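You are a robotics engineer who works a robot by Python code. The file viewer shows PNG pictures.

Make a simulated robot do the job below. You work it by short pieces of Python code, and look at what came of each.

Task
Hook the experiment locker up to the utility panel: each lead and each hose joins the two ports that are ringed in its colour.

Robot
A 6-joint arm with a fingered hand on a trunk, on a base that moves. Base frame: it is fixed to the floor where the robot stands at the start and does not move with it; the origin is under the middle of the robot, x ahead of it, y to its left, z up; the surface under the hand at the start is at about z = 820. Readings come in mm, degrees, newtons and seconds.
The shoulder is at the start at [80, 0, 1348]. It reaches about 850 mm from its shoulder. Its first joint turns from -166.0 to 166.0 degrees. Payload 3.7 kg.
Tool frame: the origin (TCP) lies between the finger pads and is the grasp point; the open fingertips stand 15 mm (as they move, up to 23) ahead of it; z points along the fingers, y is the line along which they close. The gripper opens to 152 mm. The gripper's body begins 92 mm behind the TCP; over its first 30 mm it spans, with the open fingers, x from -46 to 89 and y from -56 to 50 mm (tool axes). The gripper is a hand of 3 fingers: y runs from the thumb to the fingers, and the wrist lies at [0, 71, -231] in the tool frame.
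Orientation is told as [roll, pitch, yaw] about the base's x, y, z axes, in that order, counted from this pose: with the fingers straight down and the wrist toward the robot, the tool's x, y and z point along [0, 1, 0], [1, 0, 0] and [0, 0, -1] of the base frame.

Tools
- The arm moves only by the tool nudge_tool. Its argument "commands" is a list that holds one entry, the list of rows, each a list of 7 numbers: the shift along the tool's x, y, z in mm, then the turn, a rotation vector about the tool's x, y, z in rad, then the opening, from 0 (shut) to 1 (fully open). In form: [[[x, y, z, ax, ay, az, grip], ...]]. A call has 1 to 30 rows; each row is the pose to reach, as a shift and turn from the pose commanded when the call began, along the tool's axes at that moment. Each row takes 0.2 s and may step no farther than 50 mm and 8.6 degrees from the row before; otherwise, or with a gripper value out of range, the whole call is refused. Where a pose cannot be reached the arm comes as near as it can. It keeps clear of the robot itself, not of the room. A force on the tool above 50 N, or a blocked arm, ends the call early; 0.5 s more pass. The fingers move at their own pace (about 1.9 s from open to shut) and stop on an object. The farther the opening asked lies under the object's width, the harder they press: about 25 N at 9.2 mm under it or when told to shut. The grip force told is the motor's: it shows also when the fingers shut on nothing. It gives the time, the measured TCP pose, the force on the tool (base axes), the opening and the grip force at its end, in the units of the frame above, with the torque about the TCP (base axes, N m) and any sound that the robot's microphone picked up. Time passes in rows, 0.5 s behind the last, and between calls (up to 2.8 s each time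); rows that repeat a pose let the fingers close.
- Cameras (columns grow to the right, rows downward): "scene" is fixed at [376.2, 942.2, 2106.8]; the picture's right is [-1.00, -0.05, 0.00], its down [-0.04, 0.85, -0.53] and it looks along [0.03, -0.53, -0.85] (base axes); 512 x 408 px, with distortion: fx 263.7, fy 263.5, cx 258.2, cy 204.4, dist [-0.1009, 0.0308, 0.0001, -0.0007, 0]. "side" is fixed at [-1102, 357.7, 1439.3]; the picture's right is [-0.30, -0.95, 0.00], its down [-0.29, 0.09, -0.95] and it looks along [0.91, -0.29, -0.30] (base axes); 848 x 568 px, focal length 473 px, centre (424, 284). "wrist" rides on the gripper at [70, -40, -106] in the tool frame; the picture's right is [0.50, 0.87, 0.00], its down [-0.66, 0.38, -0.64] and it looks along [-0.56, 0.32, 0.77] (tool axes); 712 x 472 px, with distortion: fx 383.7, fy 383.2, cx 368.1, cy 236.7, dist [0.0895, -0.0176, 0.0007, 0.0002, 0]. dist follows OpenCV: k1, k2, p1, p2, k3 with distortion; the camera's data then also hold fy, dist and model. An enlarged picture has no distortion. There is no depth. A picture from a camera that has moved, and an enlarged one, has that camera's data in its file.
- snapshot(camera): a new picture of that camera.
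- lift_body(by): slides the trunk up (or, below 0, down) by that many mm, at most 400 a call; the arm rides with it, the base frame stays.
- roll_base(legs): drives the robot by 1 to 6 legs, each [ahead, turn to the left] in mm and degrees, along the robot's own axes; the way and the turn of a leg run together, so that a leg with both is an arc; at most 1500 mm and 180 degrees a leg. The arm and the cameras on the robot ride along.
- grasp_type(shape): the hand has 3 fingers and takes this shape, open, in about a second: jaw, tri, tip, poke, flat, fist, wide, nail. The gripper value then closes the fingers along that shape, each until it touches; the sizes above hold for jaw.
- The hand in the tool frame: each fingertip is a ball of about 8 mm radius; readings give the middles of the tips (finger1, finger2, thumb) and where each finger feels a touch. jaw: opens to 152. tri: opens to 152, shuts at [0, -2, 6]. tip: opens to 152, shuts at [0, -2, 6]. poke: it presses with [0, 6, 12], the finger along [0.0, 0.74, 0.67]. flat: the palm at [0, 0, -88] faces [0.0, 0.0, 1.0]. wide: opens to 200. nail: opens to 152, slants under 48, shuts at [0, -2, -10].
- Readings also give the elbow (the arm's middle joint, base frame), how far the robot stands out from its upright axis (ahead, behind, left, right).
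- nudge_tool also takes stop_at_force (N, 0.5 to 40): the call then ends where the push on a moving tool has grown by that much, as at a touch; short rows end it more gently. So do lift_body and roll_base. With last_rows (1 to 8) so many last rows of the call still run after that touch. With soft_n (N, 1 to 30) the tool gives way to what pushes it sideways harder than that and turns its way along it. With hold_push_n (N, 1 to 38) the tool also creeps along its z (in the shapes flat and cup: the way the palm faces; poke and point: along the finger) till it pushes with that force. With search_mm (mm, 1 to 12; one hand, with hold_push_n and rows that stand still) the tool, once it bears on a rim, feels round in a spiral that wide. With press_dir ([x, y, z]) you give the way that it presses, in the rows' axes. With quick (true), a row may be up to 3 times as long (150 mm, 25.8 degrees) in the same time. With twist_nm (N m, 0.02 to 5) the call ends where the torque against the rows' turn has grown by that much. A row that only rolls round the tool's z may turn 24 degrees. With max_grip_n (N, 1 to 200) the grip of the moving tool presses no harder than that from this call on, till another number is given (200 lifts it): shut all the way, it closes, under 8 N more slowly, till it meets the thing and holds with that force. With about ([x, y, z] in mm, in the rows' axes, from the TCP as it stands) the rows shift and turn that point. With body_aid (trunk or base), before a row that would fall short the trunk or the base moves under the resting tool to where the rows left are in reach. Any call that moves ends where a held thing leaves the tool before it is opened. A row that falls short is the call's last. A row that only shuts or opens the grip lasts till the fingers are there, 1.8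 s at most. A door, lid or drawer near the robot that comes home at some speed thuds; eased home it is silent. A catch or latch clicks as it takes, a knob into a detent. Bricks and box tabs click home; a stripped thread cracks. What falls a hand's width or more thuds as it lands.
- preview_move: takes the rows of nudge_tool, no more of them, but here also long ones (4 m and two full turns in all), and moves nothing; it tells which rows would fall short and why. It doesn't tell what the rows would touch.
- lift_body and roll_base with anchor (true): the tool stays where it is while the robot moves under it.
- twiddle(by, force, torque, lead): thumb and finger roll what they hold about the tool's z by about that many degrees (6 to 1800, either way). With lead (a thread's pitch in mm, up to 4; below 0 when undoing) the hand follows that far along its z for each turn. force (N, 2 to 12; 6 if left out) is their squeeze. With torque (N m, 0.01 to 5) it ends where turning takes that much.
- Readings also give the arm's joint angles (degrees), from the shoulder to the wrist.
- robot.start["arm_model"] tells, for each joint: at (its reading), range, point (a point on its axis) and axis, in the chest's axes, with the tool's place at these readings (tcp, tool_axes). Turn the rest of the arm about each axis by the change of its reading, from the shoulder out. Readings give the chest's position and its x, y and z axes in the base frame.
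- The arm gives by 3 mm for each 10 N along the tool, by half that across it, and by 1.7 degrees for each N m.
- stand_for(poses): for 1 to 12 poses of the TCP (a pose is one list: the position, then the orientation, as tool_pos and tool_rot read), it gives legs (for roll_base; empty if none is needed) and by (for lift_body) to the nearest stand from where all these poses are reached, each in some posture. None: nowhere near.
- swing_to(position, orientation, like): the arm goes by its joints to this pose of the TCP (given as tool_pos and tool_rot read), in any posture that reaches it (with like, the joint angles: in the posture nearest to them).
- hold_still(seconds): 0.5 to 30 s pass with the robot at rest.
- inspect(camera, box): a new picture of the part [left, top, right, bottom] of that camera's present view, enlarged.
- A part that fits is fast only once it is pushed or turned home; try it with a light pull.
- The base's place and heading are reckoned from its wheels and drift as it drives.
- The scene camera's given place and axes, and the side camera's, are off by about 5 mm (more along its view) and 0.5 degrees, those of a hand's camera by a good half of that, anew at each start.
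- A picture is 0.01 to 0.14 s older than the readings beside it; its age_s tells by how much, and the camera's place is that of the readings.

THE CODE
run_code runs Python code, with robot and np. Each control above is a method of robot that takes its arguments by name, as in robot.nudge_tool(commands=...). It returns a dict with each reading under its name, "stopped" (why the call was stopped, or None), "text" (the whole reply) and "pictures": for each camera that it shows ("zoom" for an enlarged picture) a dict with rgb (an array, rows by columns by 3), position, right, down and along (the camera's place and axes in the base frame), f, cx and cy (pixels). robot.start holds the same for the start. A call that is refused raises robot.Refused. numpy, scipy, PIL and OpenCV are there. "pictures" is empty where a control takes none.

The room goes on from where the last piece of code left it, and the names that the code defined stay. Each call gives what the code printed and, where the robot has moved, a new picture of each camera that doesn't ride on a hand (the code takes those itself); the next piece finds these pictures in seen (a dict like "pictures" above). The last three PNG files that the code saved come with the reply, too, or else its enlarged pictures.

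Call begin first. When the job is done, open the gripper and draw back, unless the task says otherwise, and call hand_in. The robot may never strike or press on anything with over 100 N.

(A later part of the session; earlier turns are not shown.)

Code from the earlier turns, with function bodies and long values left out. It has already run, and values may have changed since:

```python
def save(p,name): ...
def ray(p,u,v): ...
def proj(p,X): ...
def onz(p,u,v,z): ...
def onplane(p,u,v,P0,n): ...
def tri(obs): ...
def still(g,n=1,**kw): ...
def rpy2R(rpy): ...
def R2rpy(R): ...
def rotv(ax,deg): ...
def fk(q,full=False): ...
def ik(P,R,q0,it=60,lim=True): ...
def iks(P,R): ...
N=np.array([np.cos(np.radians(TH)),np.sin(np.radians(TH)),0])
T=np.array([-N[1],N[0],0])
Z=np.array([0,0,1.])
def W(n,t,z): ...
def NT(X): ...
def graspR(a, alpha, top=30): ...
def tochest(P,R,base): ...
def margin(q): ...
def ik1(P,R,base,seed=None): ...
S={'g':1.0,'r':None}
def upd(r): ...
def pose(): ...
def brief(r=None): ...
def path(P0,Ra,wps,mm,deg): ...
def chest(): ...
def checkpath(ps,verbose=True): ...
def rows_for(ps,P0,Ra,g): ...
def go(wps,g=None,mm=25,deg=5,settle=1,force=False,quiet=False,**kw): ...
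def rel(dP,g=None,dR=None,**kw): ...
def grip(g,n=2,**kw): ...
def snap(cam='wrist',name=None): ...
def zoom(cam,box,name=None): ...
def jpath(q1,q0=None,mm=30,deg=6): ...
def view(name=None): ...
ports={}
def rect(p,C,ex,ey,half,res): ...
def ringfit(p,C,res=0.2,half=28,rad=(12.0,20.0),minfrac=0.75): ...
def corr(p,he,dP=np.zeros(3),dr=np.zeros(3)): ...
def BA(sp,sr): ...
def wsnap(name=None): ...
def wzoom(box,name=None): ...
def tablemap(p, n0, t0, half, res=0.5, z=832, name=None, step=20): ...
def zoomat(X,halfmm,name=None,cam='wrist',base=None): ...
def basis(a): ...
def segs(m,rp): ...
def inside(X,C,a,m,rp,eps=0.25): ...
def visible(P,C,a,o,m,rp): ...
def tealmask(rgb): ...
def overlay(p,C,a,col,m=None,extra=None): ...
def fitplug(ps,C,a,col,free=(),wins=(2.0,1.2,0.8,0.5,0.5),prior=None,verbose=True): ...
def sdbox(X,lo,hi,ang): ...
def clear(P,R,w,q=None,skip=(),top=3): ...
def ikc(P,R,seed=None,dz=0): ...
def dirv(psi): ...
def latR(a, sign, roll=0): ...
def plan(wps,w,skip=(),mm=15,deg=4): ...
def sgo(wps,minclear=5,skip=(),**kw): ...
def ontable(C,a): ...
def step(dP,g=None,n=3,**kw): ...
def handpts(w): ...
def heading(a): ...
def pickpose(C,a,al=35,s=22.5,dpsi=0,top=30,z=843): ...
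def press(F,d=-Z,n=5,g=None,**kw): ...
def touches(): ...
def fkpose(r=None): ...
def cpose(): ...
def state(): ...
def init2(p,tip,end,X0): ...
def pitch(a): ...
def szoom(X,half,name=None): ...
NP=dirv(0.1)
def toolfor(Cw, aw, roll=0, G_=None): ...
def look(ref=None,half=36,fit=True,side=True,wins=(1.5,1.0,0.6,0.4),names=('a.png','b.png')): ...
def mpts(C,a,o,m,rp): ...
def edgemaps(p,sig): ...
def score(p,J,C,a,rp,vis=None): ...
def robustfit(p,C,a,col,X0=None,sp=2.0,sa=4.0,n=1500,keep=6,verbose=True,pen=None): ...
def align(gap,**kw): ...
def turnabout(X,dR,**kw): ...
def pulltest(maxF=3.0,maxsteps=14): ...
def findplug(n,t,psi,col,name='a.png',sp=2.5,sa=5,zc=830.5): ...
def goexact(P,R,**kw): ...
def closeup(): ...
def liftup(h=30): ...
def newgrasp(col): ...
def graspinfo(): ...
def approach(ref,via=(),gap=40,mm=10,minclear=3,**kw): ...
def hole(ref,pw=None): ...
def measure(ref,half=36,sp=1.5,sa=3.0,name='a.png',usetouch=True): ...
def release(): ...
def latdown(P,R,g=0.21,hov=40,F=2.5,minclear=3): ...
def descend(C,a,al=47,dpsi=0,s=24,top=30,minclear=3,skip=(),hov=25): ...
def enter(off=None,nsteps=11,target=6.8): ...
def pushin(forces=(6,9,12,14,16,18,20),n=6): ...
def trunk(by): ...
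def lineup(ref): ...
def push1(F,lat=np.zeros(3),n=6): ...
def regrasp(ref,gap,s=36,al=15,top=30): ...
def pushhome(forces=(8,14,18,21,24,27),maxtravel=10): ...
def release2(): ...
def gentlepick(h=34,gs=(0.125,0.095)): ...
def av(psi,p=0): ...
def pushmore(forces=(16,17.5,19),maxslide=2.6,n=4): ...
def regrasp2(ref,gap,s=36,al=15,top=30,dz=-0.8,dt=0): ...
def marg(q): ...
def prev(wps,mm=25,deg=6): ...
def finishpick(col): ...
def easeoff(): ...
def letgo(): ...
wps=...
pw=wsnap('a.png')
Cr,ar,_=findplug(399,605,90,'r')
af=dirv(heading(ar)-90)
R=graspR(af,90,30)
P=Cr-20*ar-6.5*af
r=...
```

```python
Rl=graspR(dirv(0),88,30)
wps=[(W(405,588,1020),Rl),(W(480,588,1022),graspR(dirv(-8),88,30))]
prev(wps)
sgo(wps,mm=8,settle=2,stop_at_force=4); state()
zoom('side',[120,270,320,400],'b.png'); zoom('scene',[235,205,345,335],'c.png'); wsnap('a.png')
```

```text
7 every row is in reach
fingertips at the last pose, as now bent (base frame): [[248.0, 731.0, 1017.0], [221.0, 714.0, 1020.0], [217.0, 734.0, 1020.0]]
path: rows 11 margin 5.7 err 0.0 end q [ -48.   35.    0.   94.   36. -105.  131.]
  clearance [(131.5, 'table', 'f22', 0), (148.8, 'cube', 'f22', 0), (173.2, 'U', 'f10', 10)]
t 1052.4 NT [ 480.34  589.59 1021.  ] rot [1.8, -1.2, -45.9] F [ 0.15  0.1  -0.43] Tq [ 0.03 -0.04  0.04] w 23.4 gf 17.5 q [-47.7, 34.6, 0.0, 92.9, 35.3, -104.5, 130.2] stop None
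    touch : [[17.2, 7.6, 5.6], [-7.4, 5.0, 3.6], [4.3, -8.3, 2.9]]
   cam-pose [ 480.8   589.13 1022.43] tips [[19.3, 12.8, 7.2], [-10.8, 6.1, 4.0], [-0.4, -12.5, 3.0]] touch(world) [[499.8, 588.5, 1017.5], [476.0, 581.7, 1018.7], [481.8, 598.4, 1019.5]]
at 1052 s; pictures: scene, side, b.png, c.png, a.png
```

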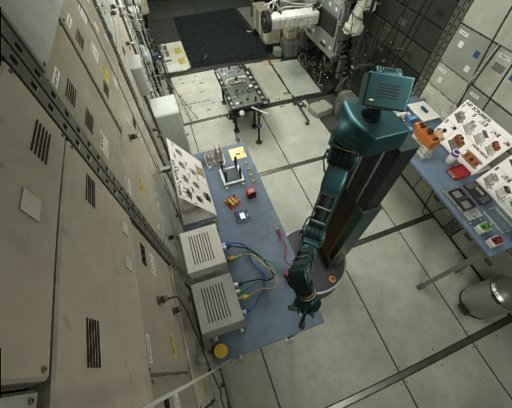

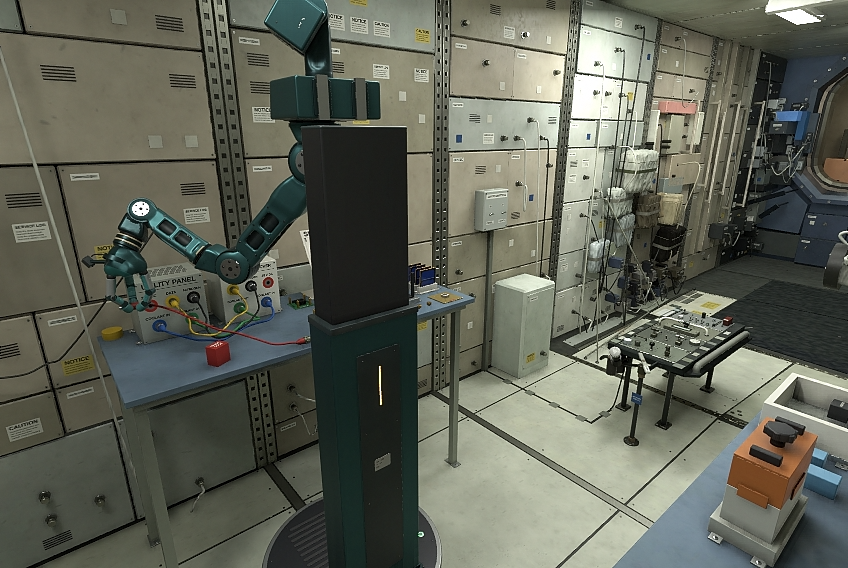

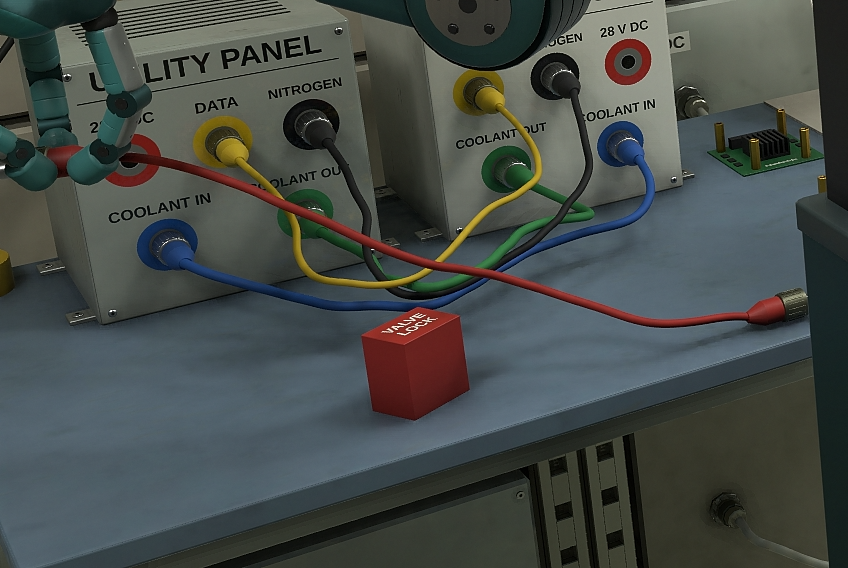

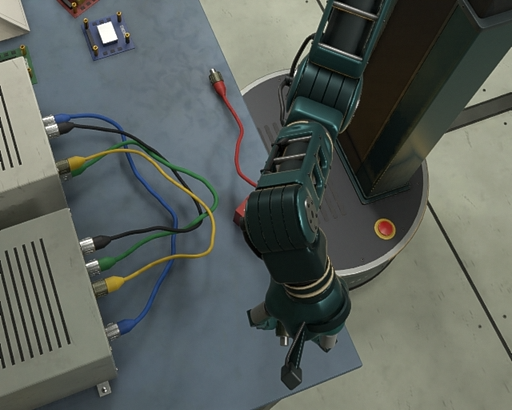

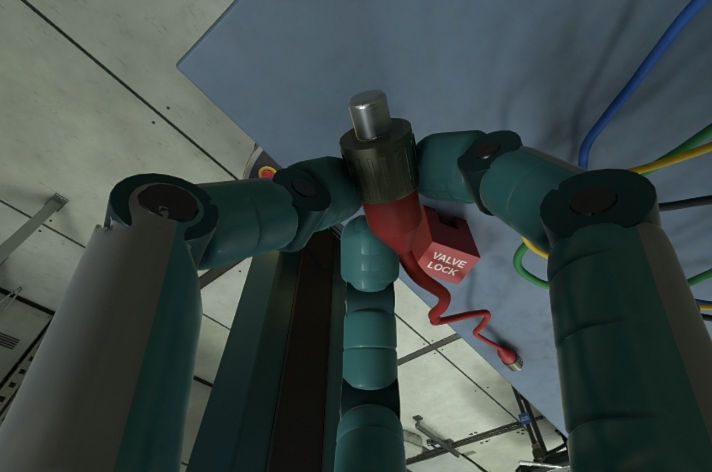

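```python
Rl=graspR(dirv(-8),88,30)
wps=[(W(605,590,1015),Rl),(W(607,598,920),Rl)]
prev(wps)
sgo(wps,mm=8,settle=2,stop_at_force=4); state()
zoom('side',[120,270,320,400],'b.png'); zoom('scene',[225,205,335,335],'c.png'); wsnap('a.png')
```

```text
9 every row is in reach
fingertips at the last pose, as now bent (base frame): [[362.0, 786.0, 916.0], [335.0, 769.0, 919.0], [331.0, 790.0, 919.0]]
path: rows 16 margin 11.0 err 0.0 end q [-39.  52.   0.  35.  38. -77. 100.]
  clearance [(46.5, 'U', 'f10', 11), (86.4, 'table', 'f22', 15), (144.9, 'puck', 'f11', 15), (183.3, 'cube', 'f21', 0)]
t 1061.8 NT [606.14 596.9  920.9 ] rot [1.8, -1.2, -45.9] F [-0.42 -0.08 -0.46] Tq [ 0.01 -0.   -0.03] w 23.4 gf 17.2 q [-38.7, 52.4, 0.0, 33.5, 38.0, -75.7, 98.6] stop None
    touch : [[17.0, 8.0, 6.2], [-7.1, 4.8, 2.7], [3.9, -8.0, 3.1]]
   cam-pose [606.75 597.34 922.43] tips [[19.3, 12.8, 7.2], [-10.8, 6.1, 4.0], [-0.4, -12.5, 3.0]] touch(world) [[625.7, 596.3, 916.9], [602.1, 590.2, 919.6], [607.5, 606.2, 919.3]]
at 1062 s; pictures: scene, side, b.png, c.png, a.png
```

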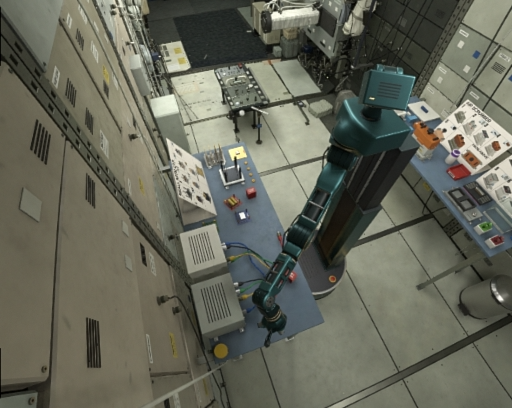

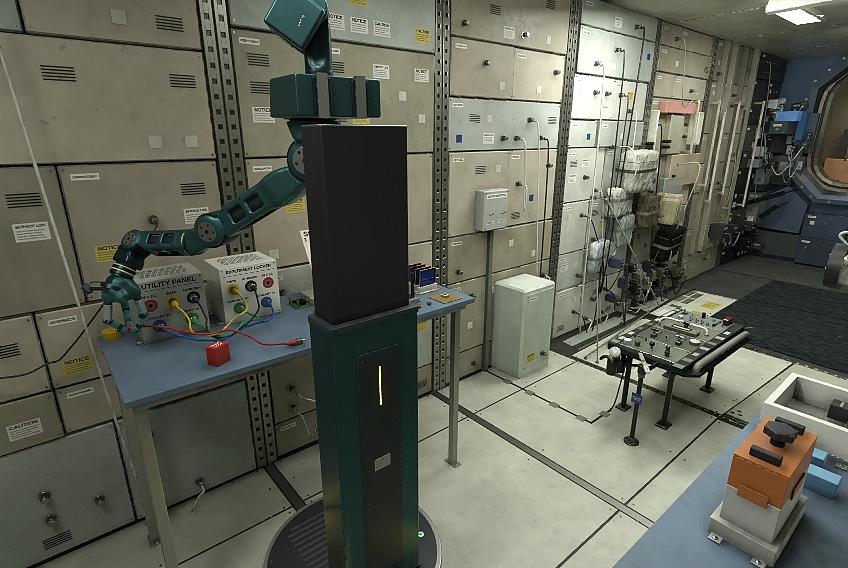

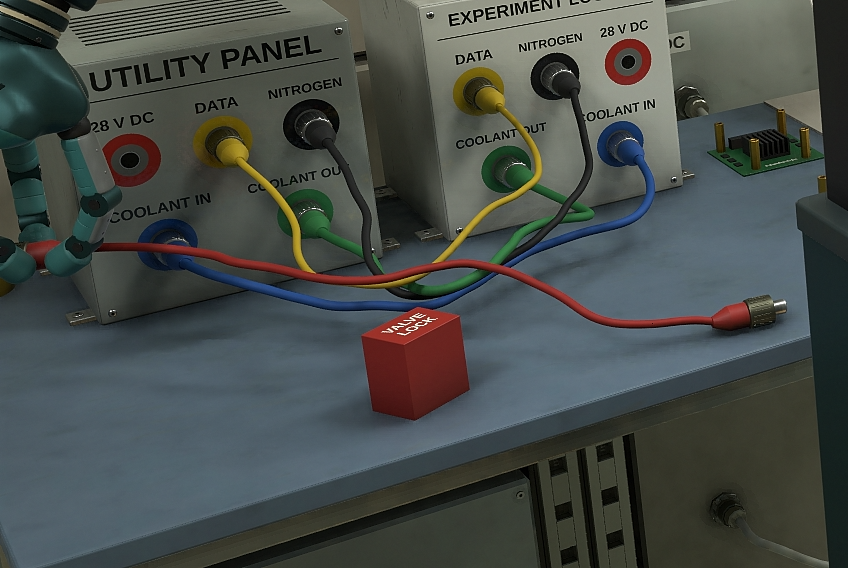

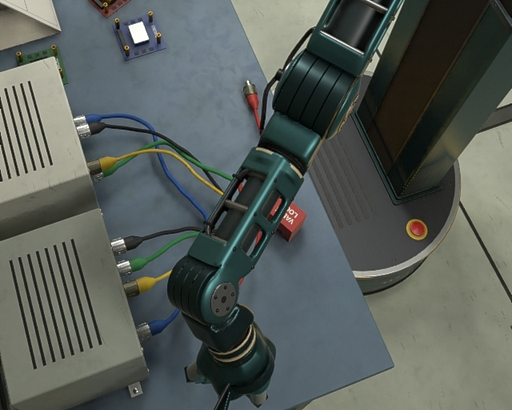

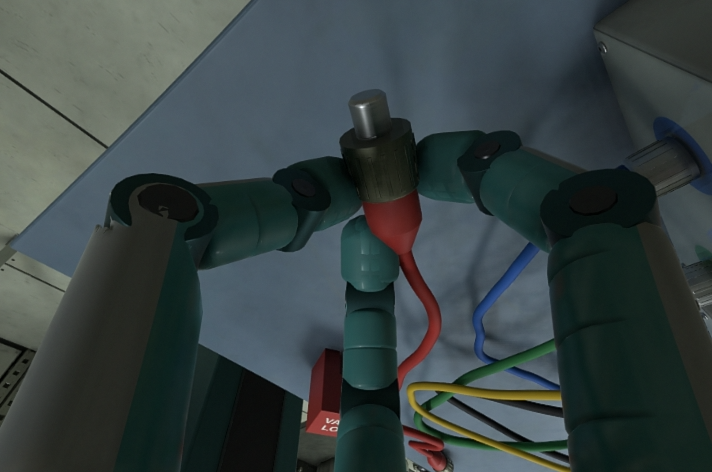

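```python
trunk(-55)
sgo([(W(600,595,843),graspR(dirv(-6),90,30))],skip=('table',),mm=8,settle=1,stop_at_force=4)
press(2,n=8); state(); grip(0.3,4)
if not S['r'].get('touch') or all(t is None or (R@np.array(t))[2]<-11 for t in S['r']['touch']):
    rel([0,0,45],mm=6,settle=1,g=0.3)
zoom('side',[120,270,320,400],'b.png'); pw=wsnap('a.png'); tablemap(pw,600,570,(90,70),0.3,z=830,name='c.png')
```

```text
t 1063.2 NT [607.74 597.66 922.4 ] rot [1.8, -1.2, -45.9] F [-0.26  0.43 -1.5 ] Tq [ 0.01 -0.01  0.04] w 23.3 gf 17.5 q [-38.8, 51.0, 0.0, 48.5, 36.7, -86.5, 107.0] stop None
    touch : [[16.6, 8.6, 6.2], [-6.8, 4.7, 3.1], [3.6, -8.4, 3.0]]
   chest [28.5, 223.7, 1334.1]
path: rows 6 margin 9.6 err 1.0 end q [-38.  60.   0.  12.  43. -67.  88.]
  clearance [(48.0, 'U', 'f10', 0), (118.3, 'puck', 'f10', 5), (149.7, 'cube', 'f20', 5)]
t 1067.2 NT [597.96 594.27 842.8 ] rot [0.2, 0.0, -44.3] F [-0.19 -0.46 -0.4 ] Tq [-0.02 -0.    0.  ] w 23.3 gf 16.8 q [-38.3, 58.0, 0.0, 15.2, 42.2, -68.2, 89.0] stop None
    touch : [[17.6, 7.4, 5.7], [-5.6, 5.7, 2.5], [3.2, -7.7, 2.7]]
t 1068.2 NT [596.63 591.79 839.8 ] rot [0.0, 0.3, -44.3] F [-0.22 -0.07 -0.11] Tq [-0.02 -0.01  0.03] w 23.3 gf 17.5 q [-38.1, 58.3, 0.0, 13.9, 42.8, -67.8, 88.2] stop None
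    touch : [[16.0, 8.3, 6.2], [-6.1, 5.1, 3.1], [4.1, -8.6, 2.8]]
    out of reach, approached as far as the arm can : row 4 (row 4: the arm is stretched; short by 0.0 mm and 0.0 degrees)
   cam-pose [595.89 593.51 841.19] tips [[19.3, 12.8, 7.2], [-10.8, 6.1, 4.0], [-0.4, -12.5, 3.0]] touch(world) [[613.9, 592.4, 834.9], [592.3, 586.4, 838.1], [596.2, 603.0, 838.4]]
t 1069.9 NT [597.06 592.05 840.7 ] rot [-0.2, 0.4, -44.3] F [-0.16 -0.04  0.17] Tq [0.02 0.   0.  ] w 44.2 gf 0.0 q [-38.1, 59.6, 0.0, 11.3, 43.2, -67.1, 87.4] stop None
   tips [[26.2, 15.9, 6.4], [-27.1, 16.5, 5.8], [0.2, -31.1, 5.5]]
path: rows 8 margin 0.0 err 652.7 end q [ -38.   68.    0.   15.   42.  -72. -172.]
Traceback (most recent call last):
  File "code178", line 5, in <module>
    rel([0,0,45],mm=6,settle=1,g=0.3)
    ~~~^^^^^^^^^^^^^^^^^^^^^^^^^^^^^^
  File "code9", line 49, in rel
    P0,Ra=pose(); return go([(P0+np.array(dP,float),Ra if dR is None else dR@Ra)],g=g,**kw)
                         ~~^^^^^^^^^^^^^^^^^^^^^^^^^^^^^^^^^^^^^^^^^^^^^^^^^^^^^^^^^^^^^^^^
  File "code9", line 39, in go
    if e>2 and not force: checkpath(ps); raise RuntimeError('path not reachable')
                                         ^^^^^^^^^^^^^^^^^^^^^^^^^^^^^^^^^^^^^^^^
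RuntimeError: path not reachable
at 1070 s; pictures: scene, side
```

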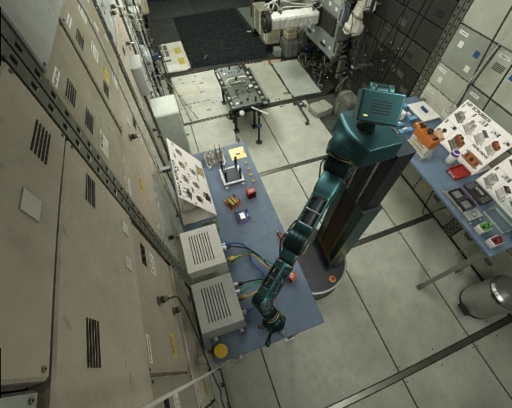

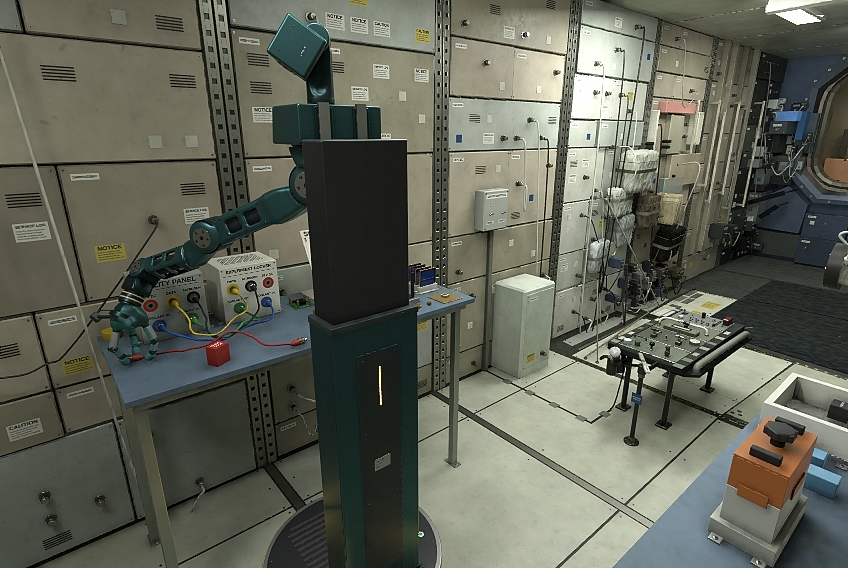

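```python
P0,Ra=pose(); prev([(P0+45*Z-5*T,Ra)])
rel(45*Z-5*T,mm=6,settle=1,force=True,stop_at_force=5)
zoom('side',[120,270,320,400],'b.png'); pw=wsnap('a.png'); tablemap(pw,600,570,(90,70),0.3,z=830,name='c.png')
```

```text
2 every row is in reach
fingertips at the last pose, as now bent (base frame): [[364.0, 778.0, 879.0], [326.0, 739.0, 879.0], [311.0, 791.0, 879.0]]
t 1072.2 NT [596.99 587.87 884.9 ] rot [-0.1, 0.4, -44.3] F [-0.34 -0.83 -0.5 ] Tq [0.   0.03 0.  ] w 44.5 gf 0.1 q [-37.6, 49.7, 0.0, 43.0, 39.4, -83.8, 101.8] stop None
at 1072 s; pictures: scene, side, b.png, a.png, c.png
```

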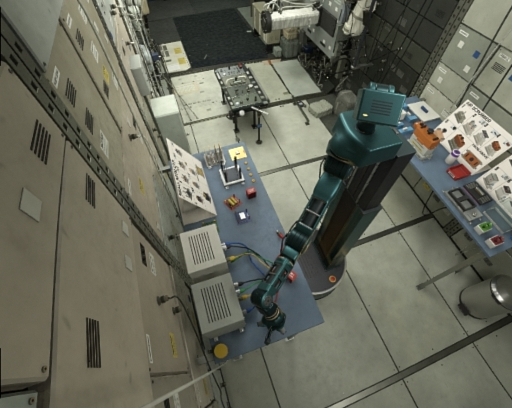

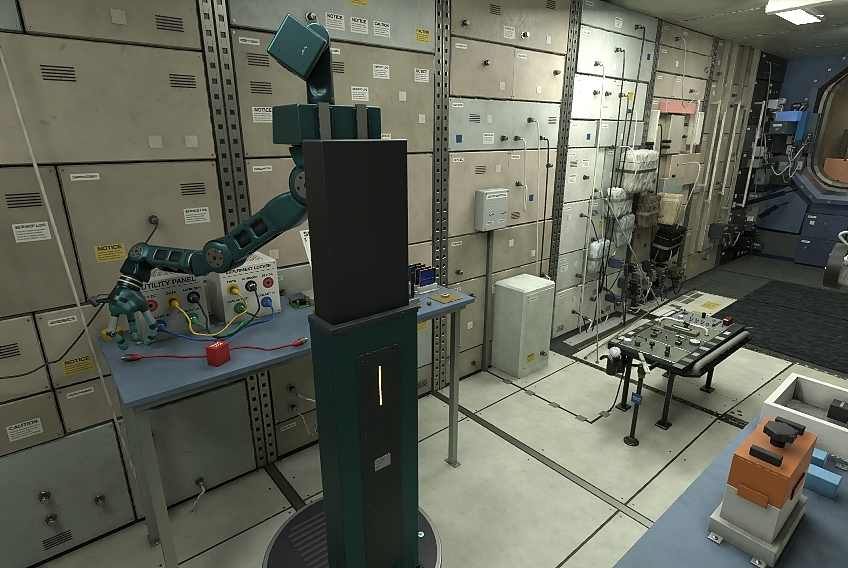

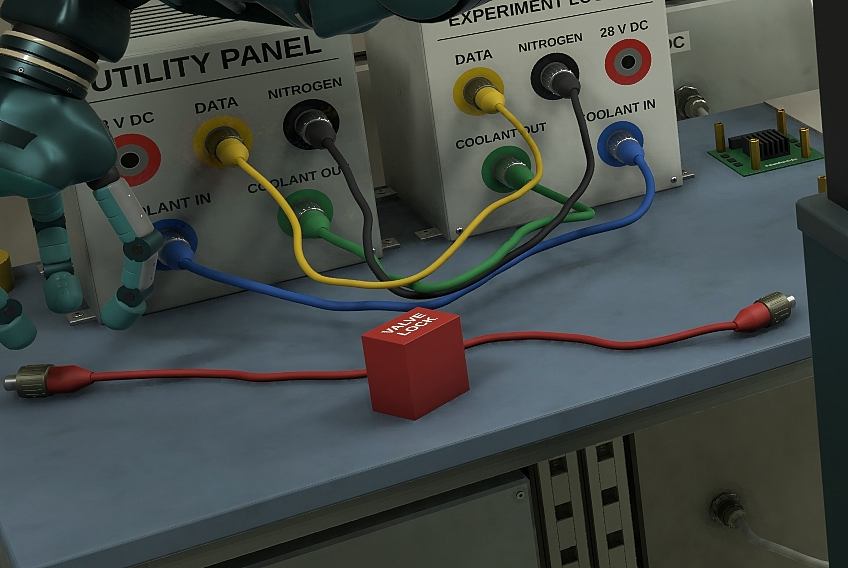

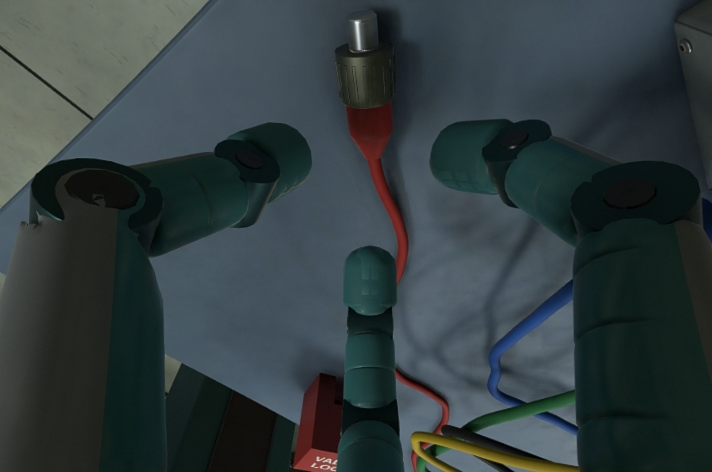

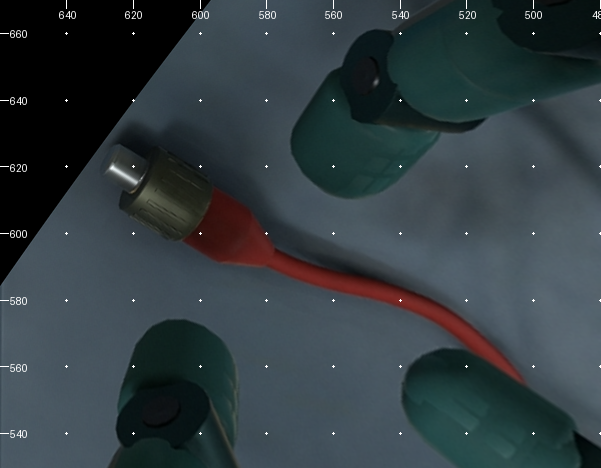

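```python
for dz in (0,-20,-40):
    print(dz,ikc(W(603,595,843),graspR(dirv(62),47,30),dz=dz),ikc(W(520,575,1010),graspR(dirv(70),32,30),dz=dz))
wps=[(W(590,570,900),graspR(dirv(25),70,30)),(W(592,572,895),graspR(dirv(60),47,30))]
prev(wps)
sgo(wps,g=0.5,mm=12,deg=4,settle=2)
Cr,ar,_=findplug(615,618,62,'r'); zoom('scene',[225,205,335,335],'c.png')
```

```text
0 (array([-32.98,  33.3 ,   0.  ,  58.79,  38.82, -93.29,  18.71]), np.float64(0.0007455006186863862)) (array([ -31.28,   21.26,    0.  ,  108.44,   54.15, -115.  ,   33.14]), np.float64(0.09913255736216789))
-20 (array([-32.98,  33.04,   0.  ,  63.61,  39.07, -96.83,  21.59]), np.float64(0.00016006464715844325)) (array([ -31.25,   23.14,    0.  ,  110.44,   55.72, -115.  ,   36.66]), np.float64(12.140480781338816))
-40 (array([ -32.98,   33.12,    0.  ,   67.81,   39.47, -100.15,   24.33]), np.float64(0.04988167424495833)) (array([ -31.19,   25.22,    0.  ,  112.22,   57.49, -115.  ,   40.29]), np.float64(23.68407628932917))
14 every row is in reach
fingertips at the last pose, as now bent (base frame): [[339.0, 780.0, 912.0], [360.0, 742.0, 880.0], [307.0, 749.0, 880.0]]
path: rows 21 margin 10.5 err 0.0 end q [ -32.   28.    0.   79.   40. -105.   29.]
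  clearance [(47.3, 'U', 'f10', 0), (51.7, 'table', 'f22', 20), (115.1, 'cube', 'palm', 20), (134.1, 'puck', 'f11', 0)]
t 1076.8 NT [592.05 572.72 894.9 ] rot [39.0, -20.0, 15.0] F [ 0.08 -0.22  0.08] Tq [-0.02  0.01 -0.01] w 74.7 gf 0.0 q [-31.7, 28.5, 0.0, 77.8, 40.1, -104.0, 28.2] stop None
plug r [617.18 620.35 830.06] heading 58.7 pitch 0.3
at 1077 s; pictures: scene, side, a.png, c.png
```

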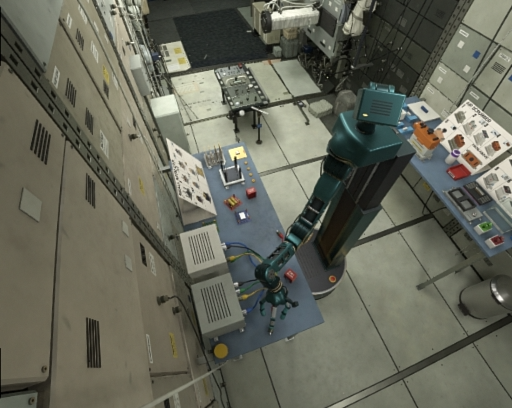

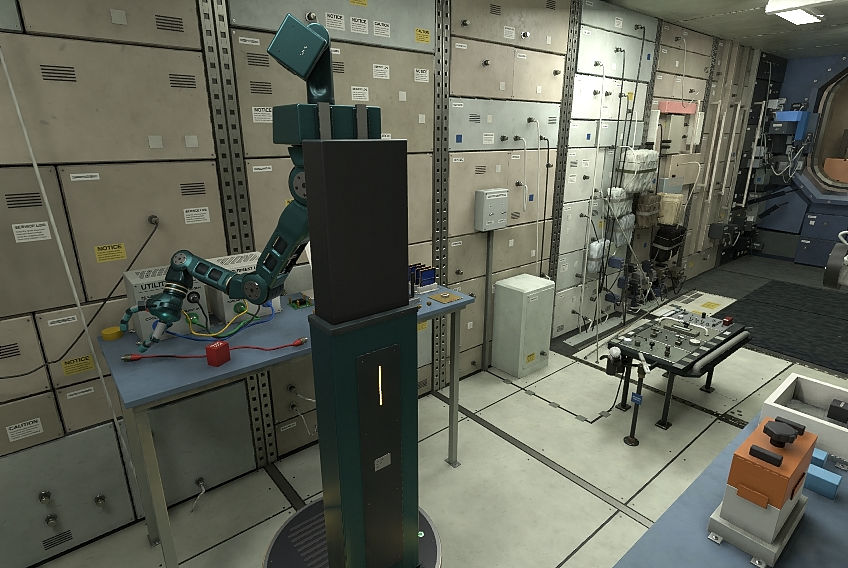

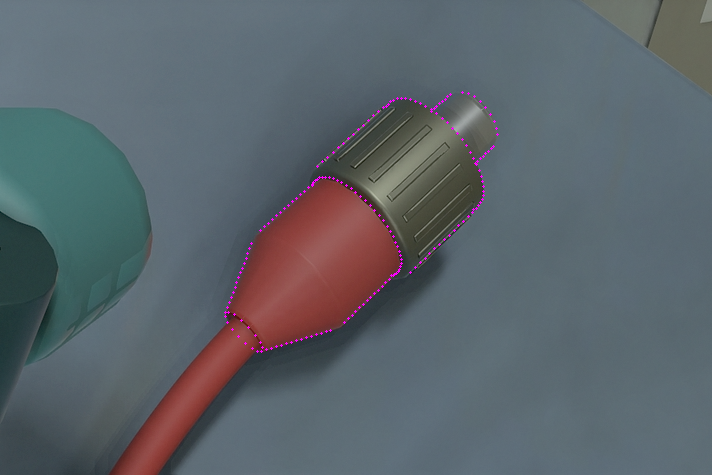

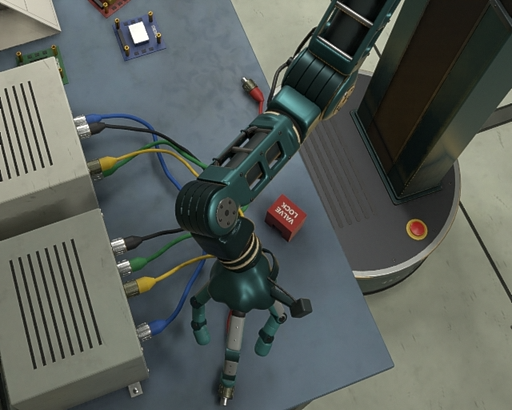

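```python
trunk(35)
descend(Cr,ar,s=25)
grip(0.178,3); press(6,n=4); state(); grip(0.157,3); state()
if S['r']['grip_force']<1.5: press(5,n=3); grip(0.136,3); state()
zoomat(Cr-20*ar,40,'b.png')
finishpick('r')
```

```text
t 1077.8 NT [592.31 572.83 894.7 ] rot [38.8, -20.0, 15.0] F [0.45 0.57 0.9 ] Tq [-0.02  0.01  0.03] w 74.7 gf 0.0 q [-31.7, 28.0, 0.0, 71.0, 39.2, -98.3, 23.6] stop None
   chest [28.0, 224.7, 1365.7]
t 1079.4 NT [592.17 572.99 895.4 ] rot [38.8, -20.0, 15.0] F [-0.07  0.08 -0.06] Tq [-0.   -0.01 -0.03] w 31.1 gf 0.1 q [-31.8, 27.9, 0.0, 71.4, 39.2, -98.5, 23.8] stop None
   tips [[19.7, 11.1, 6.1], [-19.5, 11.9, 5.8], [0.5, -22.5, 6.4]]
path: rows 5 margin 18.9 err 0.0 end q [-34.  33.   0.  52.  39. -85.  18.]
  clearance [(74.2, 'U', 'f21', 2), (109.5, 'cube', 'palm', 4), (142.8, 'L', 'arm', 4), (146.0, 'puck', 'f21', 2)]
t 1082.4 NT [604.35 599.13 847.7 ] rot [38.8, -19.7, 13.6] F [ 0.05 -0.27 -0.03] Tq [-0.01 -0.04  0.01] w 30.5 gf 0.0 q [-33.9, 33.8, 0.0, 50.6, 38.9, -84.7, 17.3] stop None
t 1084.5 NT [602.88 598.97 841.8 ] rot [39.1, -20.0, 13.2] F [-0.65 -0.46  2.33] Tq [0.   0.05 0.03] w 30.4 gf 0.2 q [-34.0, 33.8, 0.0, 49.0, 39.2, -83.1, 16.3] stop None
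    touch : [None, None, [-5.8, -24.4, 15.1]]
t 1085.5 NT [605.73 598.03 842.4 ] rot [39.3, -20.0, 13.3] F [-0.63 -0.89  4.81] Tq [0.01 0.06 0.  ] w 30.4 gf 0.2 q [-33.8, 33.9, 0.0, 49.1, 39.2, -83.3, 16.3] stop None
    touch : [None, None, [-4.8, -25.4, 15.0]]
   cam-pose [604.47 600.21 842.96] tips [[19.7, 11.1, 6.1], [-19.5, 11.9, 5.8], [-0.4, -22.6, 5.9]] touch(world) [None, None, [586.7, 608.8, 820.5]]
t 1086.6 NT [604.33 598.82 841.7 ] rot [39.2, -20.1, 13.2] F [ 0.09 -0.25  2.66] Tq [0.02 0.02 0.02] w 27.4 gf 3.1 q [-33.9, 33.7, 0.0, 49.2, 39.2, -83.1, 16.3] stop None
    touch : [[13.8, 5.9, 13.8], [-14.4, 4.4, 5.1], [-4.9, -16.8, 8.5]]
   tips [[14.9, 9.1, 4.6], [-16.8, 10.0, 4.6], [0.0, -20.8, 5.3]]
t 1087.9 NT [603.86 597.93 839.9 ] rot [39.3, -20.1, 13.2] F [-0.73 -0.02  4.01] Tq [0.07 0.01 0.  ] w 28.1 gf 4.4 q [-33.9, 34.0, 0.0, 48.3, 39.3, -82.7, 15.7] stop None
    touch : [[14.7, 8.1, 14.5], [-13.4, 4.4, 5.3], [-4.0, -17.1, 8.0]]
   cam-pose [603.3  599.62 841.  ] tips [[16.1, 9.4, 4.9], [-16.8, 10.0, 4.6], [0.0, -19.7, 4.8]] touch(world) [[614.6, 618.7, 842.0], [610.6, 591.4, 830.7], [590.7, 603.6, 826.9]]
t 1089.0 NT [604.55 599.91 841.7 ] rot [39.6, -20.3, 13.3] F [-0.92 -0.27  6.11] Tq [ 0.16 -0.1   0.  ] w 26.2 gf 7.1 q [-33.9, 33.8, 0.0, 48.6, 39.4, -82.6, 15.6] stop None
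    touch : [[13.4, 5.0, 13.0], [-12.8, 4.6, 4.6], [-2.8, -14.9, 5.4]]
   tips [[13.5, 8.2, 3.8], [-15.7, 9.2, 5.7], [0.0, -19.7, 4.8]]
   cam-pose [605.44 599.25 844.05] tips [[13.5, 8.2, 3.8], [-15.7, 9.2, 5.7], [0.0, -19.7, 4.8]] touch(world) [[613.4, 616.9, 844.4], [612.7, 591.1, 834.7], [593.9, 602.3, 833.3]]
t 1091.1 NT [603.9 599.1 849.7] rot [39.0, -20.1, 13.2] F [ 0.28 -0.04 -0.21] Tq [0.04 0.06 0.  ] w 26.2 gf 3.2 q [-33.9, 33.4, 0.0, 51.5, 39.0, -84.7, 17.6] stop None
    touch : [None, [-14.2, 3.7, 4.7], [-1.9, -13.6, 4.8]]
   cam-pose [603.75 598.42 849.03] tips [[13.5, 8.2, 3.8], [-17.2, 10.1, 5.0], [-0.5, -19.6, 6.3]] touch(world) [None, [610.2, 589.2, 838.5], [593.0, 601.6, 839.7]]
t 1092.2 NT [604.03 599.15 849.7 ] rot [39.0, -20.1, 13.2] F [-0.19 -0.11 -0.54] Tq [-0.   -0.01 -0.04] w 23.4 gf 5.8 q [-33.9, 33.4, 0.0, 51.4, 39.0, -84.7, 17.6] stop None
    touch : [[8.1, 2.7, 9.5], [-12.3, 4.7, 5.4], [-2.8, -13.2, 6.2]]
   tips [[11.3, 6.0, 2.6], [-16.4, 9.5, 4.5], [-0.5, -19.6, 6.3]]
   cam-pose [603.85 598.38 849.03] tips [[11.3, 6.0, 2.6], [-16.4, 9.5, 4.5], [-0.5, -19.6, 6.3]] touch(world) [[609.0, 610.0, 847.8], [611.3, 591.0, 839.4], [594.1, 601.6, 838.3]]
t 1093.9 NT [604.6  598.17 855.5 ] rot [39.0, -20.1, 13.2] F [ 0.04 -0.12 -0.28] Tq [ 0.06 -0.01 -0.01] w 24.1 gf 4.2 q [-33.9, 32.9, 0.0, 54.0, 38.9, -86.3, 18.9] stop None
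    touch : [None, [-13.4, 3.2, 4.6], [-3.1, -14.3, 6.2]]
t 1095.1 NT [604.64 598.26 855.6 ] rot [39.0, -20.1, 13.2] F [-0.17 -0.18 -0.13] Tq [ 0.01  0.03 -0.03] w 23.5 gf 12.6 q [-33.9, 32.9, 0.0, 54.0, 38.9, -86.3, 18.9] stop None
    touch : [[5.1, 1.5, 8.7], [-12.2, 3.4, 4.9], [-3.1, -14.4, 4.6]]
   tips [[8.6, 4.3, 1.8], [-15.5, 8.4, 4.7], [-0.3, -19.4, 4.8]]
   cam-pose [603.68 599.31 857.23] tips [[8.6, 4.3, 1.8], [-15.5, 8.4, 4.7], [-0.3, -19.4, 4.8]] touch(world) [[607.7, 608.2, 854.4], [609.8, 591.9, 847.6], [592.3, 601.6, 847.1]]
   in hand [ 4.15  2.14 31.03] [0.46 0.25 0.85] changed [-2.35 -1.16  2.03] 7.9 deg heading 59.1 pitch -15.2
   in hand [ 4.15  2.16 31.13] [0.47 0.25 0.85] changed [-0.    0.03  0.1 ] 0.2 deg heading 59.2 pitch -15.0
   alpha 31.9 contacts (s,up,side) [[18.8, 12.3, 1.5], [29.6, 2.4, -8.8], [30.0, 1.5, 11.2]] TCP [28.9 12.5  0.4]
at 1095 s; pictures: scene, side, b.png, a.png
```

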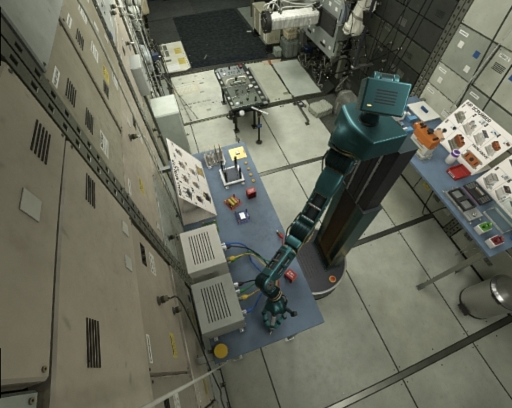

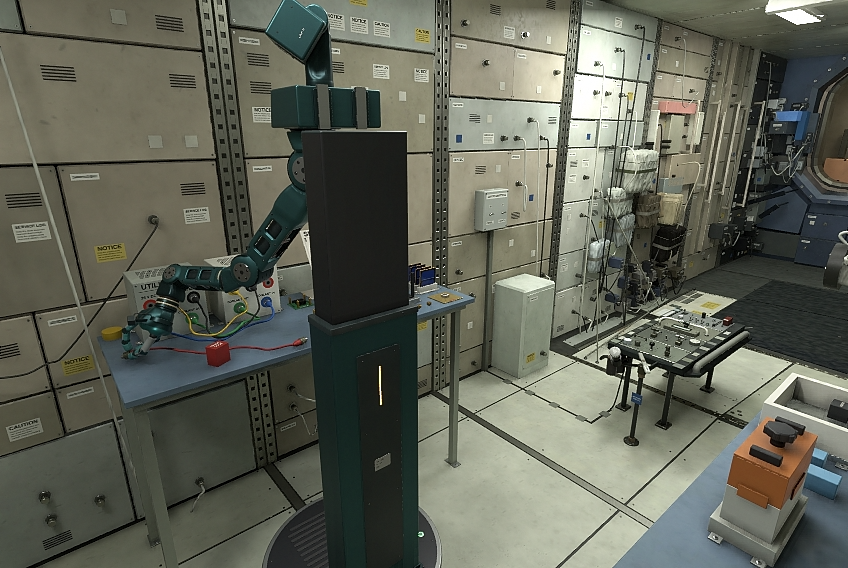

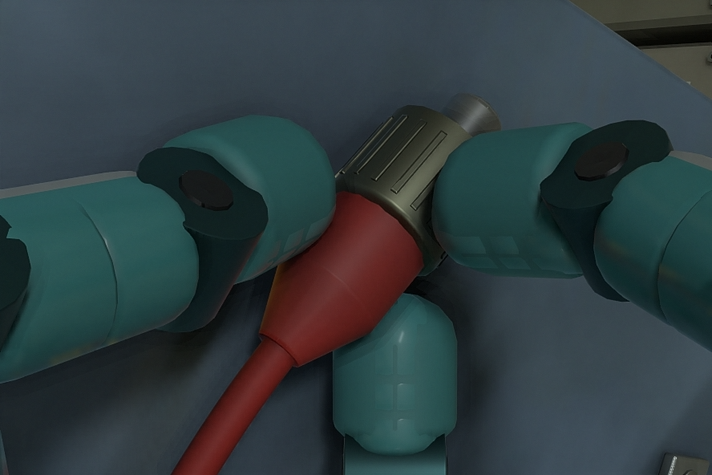

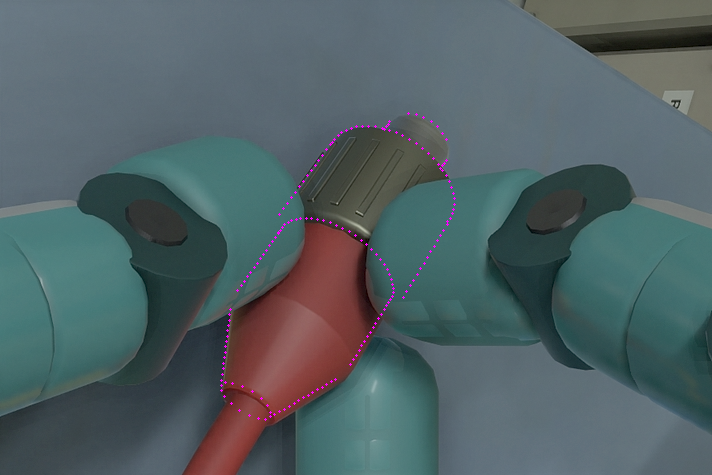

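```python
wps=[toolfor(W(575,610,885),av(62,-8)),toolfor(W(535,605,950),av(65,0)),toolfor(W(540,590,1000),av(60,3))]
prev(wps)
sgo(wps,mm=10,deg=3,settle=2,stop_at_force=4); print(S['r']['fingertips'])
zoom('side',[120,270,320,400],'b.png'); zoom('scene',[225,205,335,335],'c.png'); measure(None,sp=2,sa=5); graspinfo()
```

```text
9 every row is in reach
fingertips at the last pose, as now bent (base frame): [[276.0, 727.0, 1020.0], [290.0, 718.0, 1003.0], [259.0, 723.0, 1001.0]]
path: rows 14 margin 13.3 err 0.0 end q [ -33.   12.    0.  112.   48. -102.   33.]
  clearance [(24.1, 'table', 'th2', 0), (83.1, 'U', 'f21', 0), (95.6, 'cube', 'palm', 4)]
t 1103.5 NT [ 525.75  565.31 1011.7 ] rot [57.4, -26.4, 6.8] F [ 0.16 -0.21 -0.5 ] Tq [-0.   -0.01 -0.03] w 22.5 gf 9.6 q [-32.5, 12.2, 0.0, 111.4, 47.9, -101.2, 32.6] stop None
    touch : [[5.4, 1.9, 8.4], [-12.9, 3.7, 4.9], [-2.0, -14.0, 4.7]]
[[10.4, 4.9, 4.0], [-15.7, 8.9, 4.9], [-0.3, -19.4, 4.8]]
   in hand [ 5.42  3.96 30.01] [0.51 0.28 0.81] changed [ 1.28  1.8  -1.12] 3.6 deg heading 59.8 pitch 6.6
   alpha 35.4 contacts (s,up,side) [[18.2, 11.7, 2.0], [29.8, 1.6, -8.6], [29.4, 2.0, 12.2]] TCP [28.3 11.9  1.1]
at 1103 s; pictures: scene, side, b.png, c.png, a.png
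```

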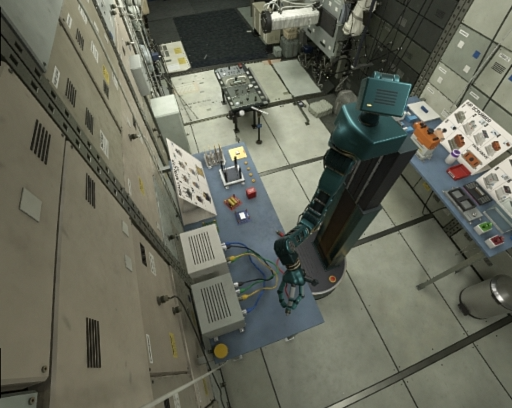

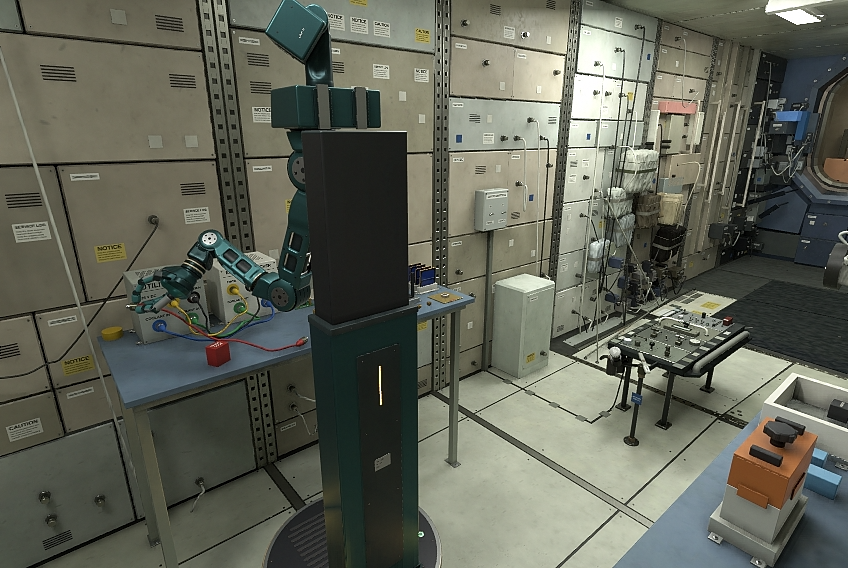

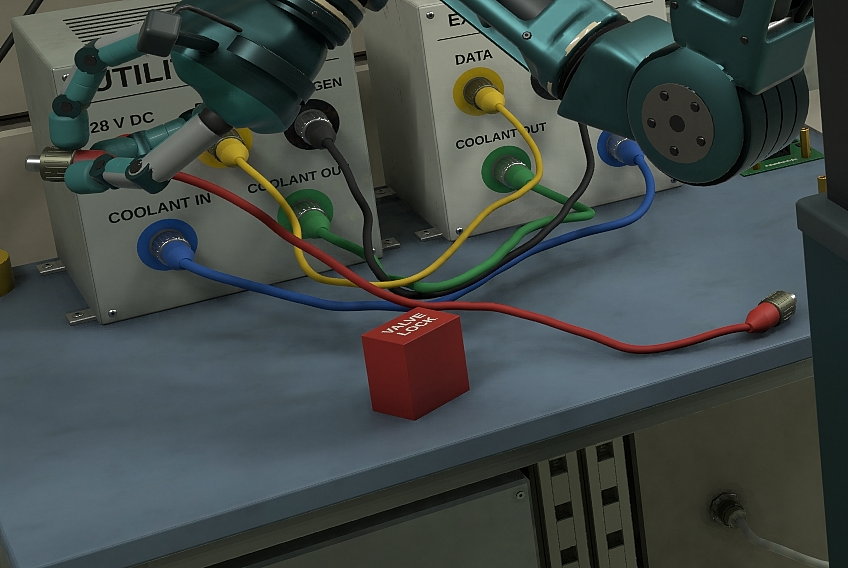

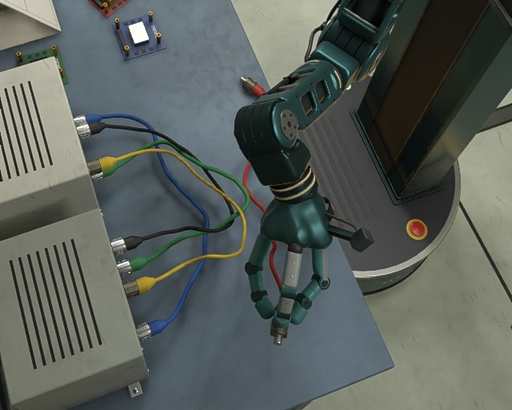

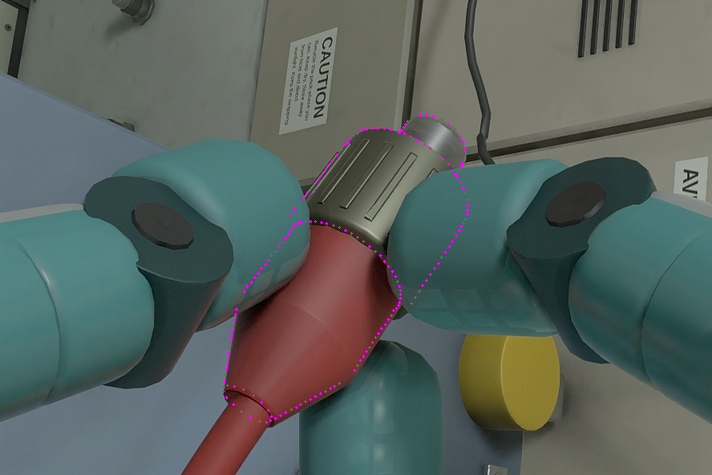

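```python
wps=[toolfor(W(585,595,1040),av(55,3)),toolfor(W(645,560,1025),av(35,0)),toolfor(W(670,530,970),av(12,0))]
prev(wps)
sgo(wps,mm=10,deg=3,settle=2,stop_at_force=4); print(S['r']['fingertips'])
if not S['r']['stopped']:
    measure(None,sp=2,sa=5); graspinfo()
    approach('Ur',gap=22); measure('Ur'); align(12.5); measure('Ur',sp=1,sa=2); graspinfo(); zoomat(ports['Ur']-6*NP,18,'b.png')
zoom('side',[120,270,320,400],'c.png')
```

```text
11 every row is in reach
fingertips at the last pose, as now bent (base frame): [[406.0, 732.0, 990.0], [406.0, 713.0, 972.0], [388.0, 739.0, 972.0]]
path: rows 16 margin 8.3 err 0.0 end q [-39.  18.   0. 102.  17. -78.  73.]
  clearance [(39.9, 'U', 'f12', 15), (140.1, 'table', 'th1', 15), (165.6, 'cube', 'palm', 0)]
t 1111.6 NT [640.1  525.59 983.8 ] rot [50.4, -24.4, -37.8] F [-0.46  0.04 -0.5 ] Tq [ 0.01 -0.05  0.03] w 22.5 gf 10.5 q [-39.3, 17.4, 0.0, 101.5, 17.5, -77.5, 72.4] stop None
    touch : [[4.9, 2.5, 7.5], [-12.7, 4.4, 5.2], [-2.6, -13.3, 5.2]]
[[10.4, 4.9, 4.0], [-15.3, 8.8, 5.1], [-0.3, -19.4, 4.8]]
   in hand [ 5.59  3.96 29.69] [0.53 0.28 0.8 ] changed [ 0.16 -0.   -0.32] 1.7 deg heading 13.2 pitch 1.4
   alpha 36.9 contacts (s,up,side) [[18.5, 12.2, 1.7], [29.2, 2.4, -8.7], [28.7, 1.9, 11.7]] TCP [27.8 12.3  1.6]
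path: rows 6 margin 38.7 err 0.0 end q [-41.  23.   0.  88.   8. -69.  85.]
  clearance [(116.0, 'table', 'th1', 5), (135.8, 'puck', 'th2', 5), (164.5, 'cube', 'arm', 4)]
path: rows 4 margin 38.7 err 0.0 end q [-43.  21.   0.  93.   7. -70.  87.]
  clearance [(24.6, 'U', 'f11', 3), (118.0, 'table', 'th1', 3), (151.6, 'puck', 'th2', 3), (166.9, 'cube', 'palm', 1)]
t 1113.7 NT [660.3  520.87 956.9 ] rot [48.9, -24.6, -50.3] F [ 0.3   0.06 -0.49] Tq [ 0.02 -0.01  0.01] w 22.5 gf 10.4 q [-42.5, 20.3, 0.0, 91.7, 6.7, -68.9, 86.3] stop None
    touch : [[4.7, 2.3, 8.2], [-13.2, 4.2, 5.3], [-2.9, -13.6, 5.4]]
   in hand [ 5.54  3.38 29.93] [0.51 0.27 0.82] changed [-0.04 -0.58  0.24] 1.6 deg heading -0.5 pitch -1.4
   ring off [-0.06  0.19  1.47] radii [12.05 20.01] frac 0.83
   tip-hole (n,t,z) [-10.91  -0.71  -0.48] collar gap 21.5
t 1115.2 NT [669.68 520.32 954.5 ] rot [50.2, -25.5, -50.7] F [-0.14  0.07 -0.35] Tq [-0.02 -0.03  0.  ] w 23.1 gf 10.5 q [-42.2, 21.1, 0.0, 89.6, 6.2, -67.0, 85.2] stop None
    touch : [[6.4, 2.1, 8.2], [-12.6, 3.8, 4.9], [-3.1, -14.2, 4.8]]
   in hand [ 5.23  3.25 29.56] [0.5  0.27 0.82] changed [-0.31 -0.13 -0.37] 0.6 deg heading -0.6 pitch -0.6
   ring off [-0.36 -1.8   0.87] radii [12.04 20.07] frac 0.68
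   tip-hole (n,t,z) [-1.93  0.09  0.23] collar gap 12.5
   alpha 34.8 contacts (s,up,side) [[17.3, 12.5, 1.9], [29.0, 1.7, -9.0], [29.3, 0.9, 11.3]] TCP [27.8 11.8  0.7]
at 1115 s; pictures: scene, side, a.png, b.png, c.png
```

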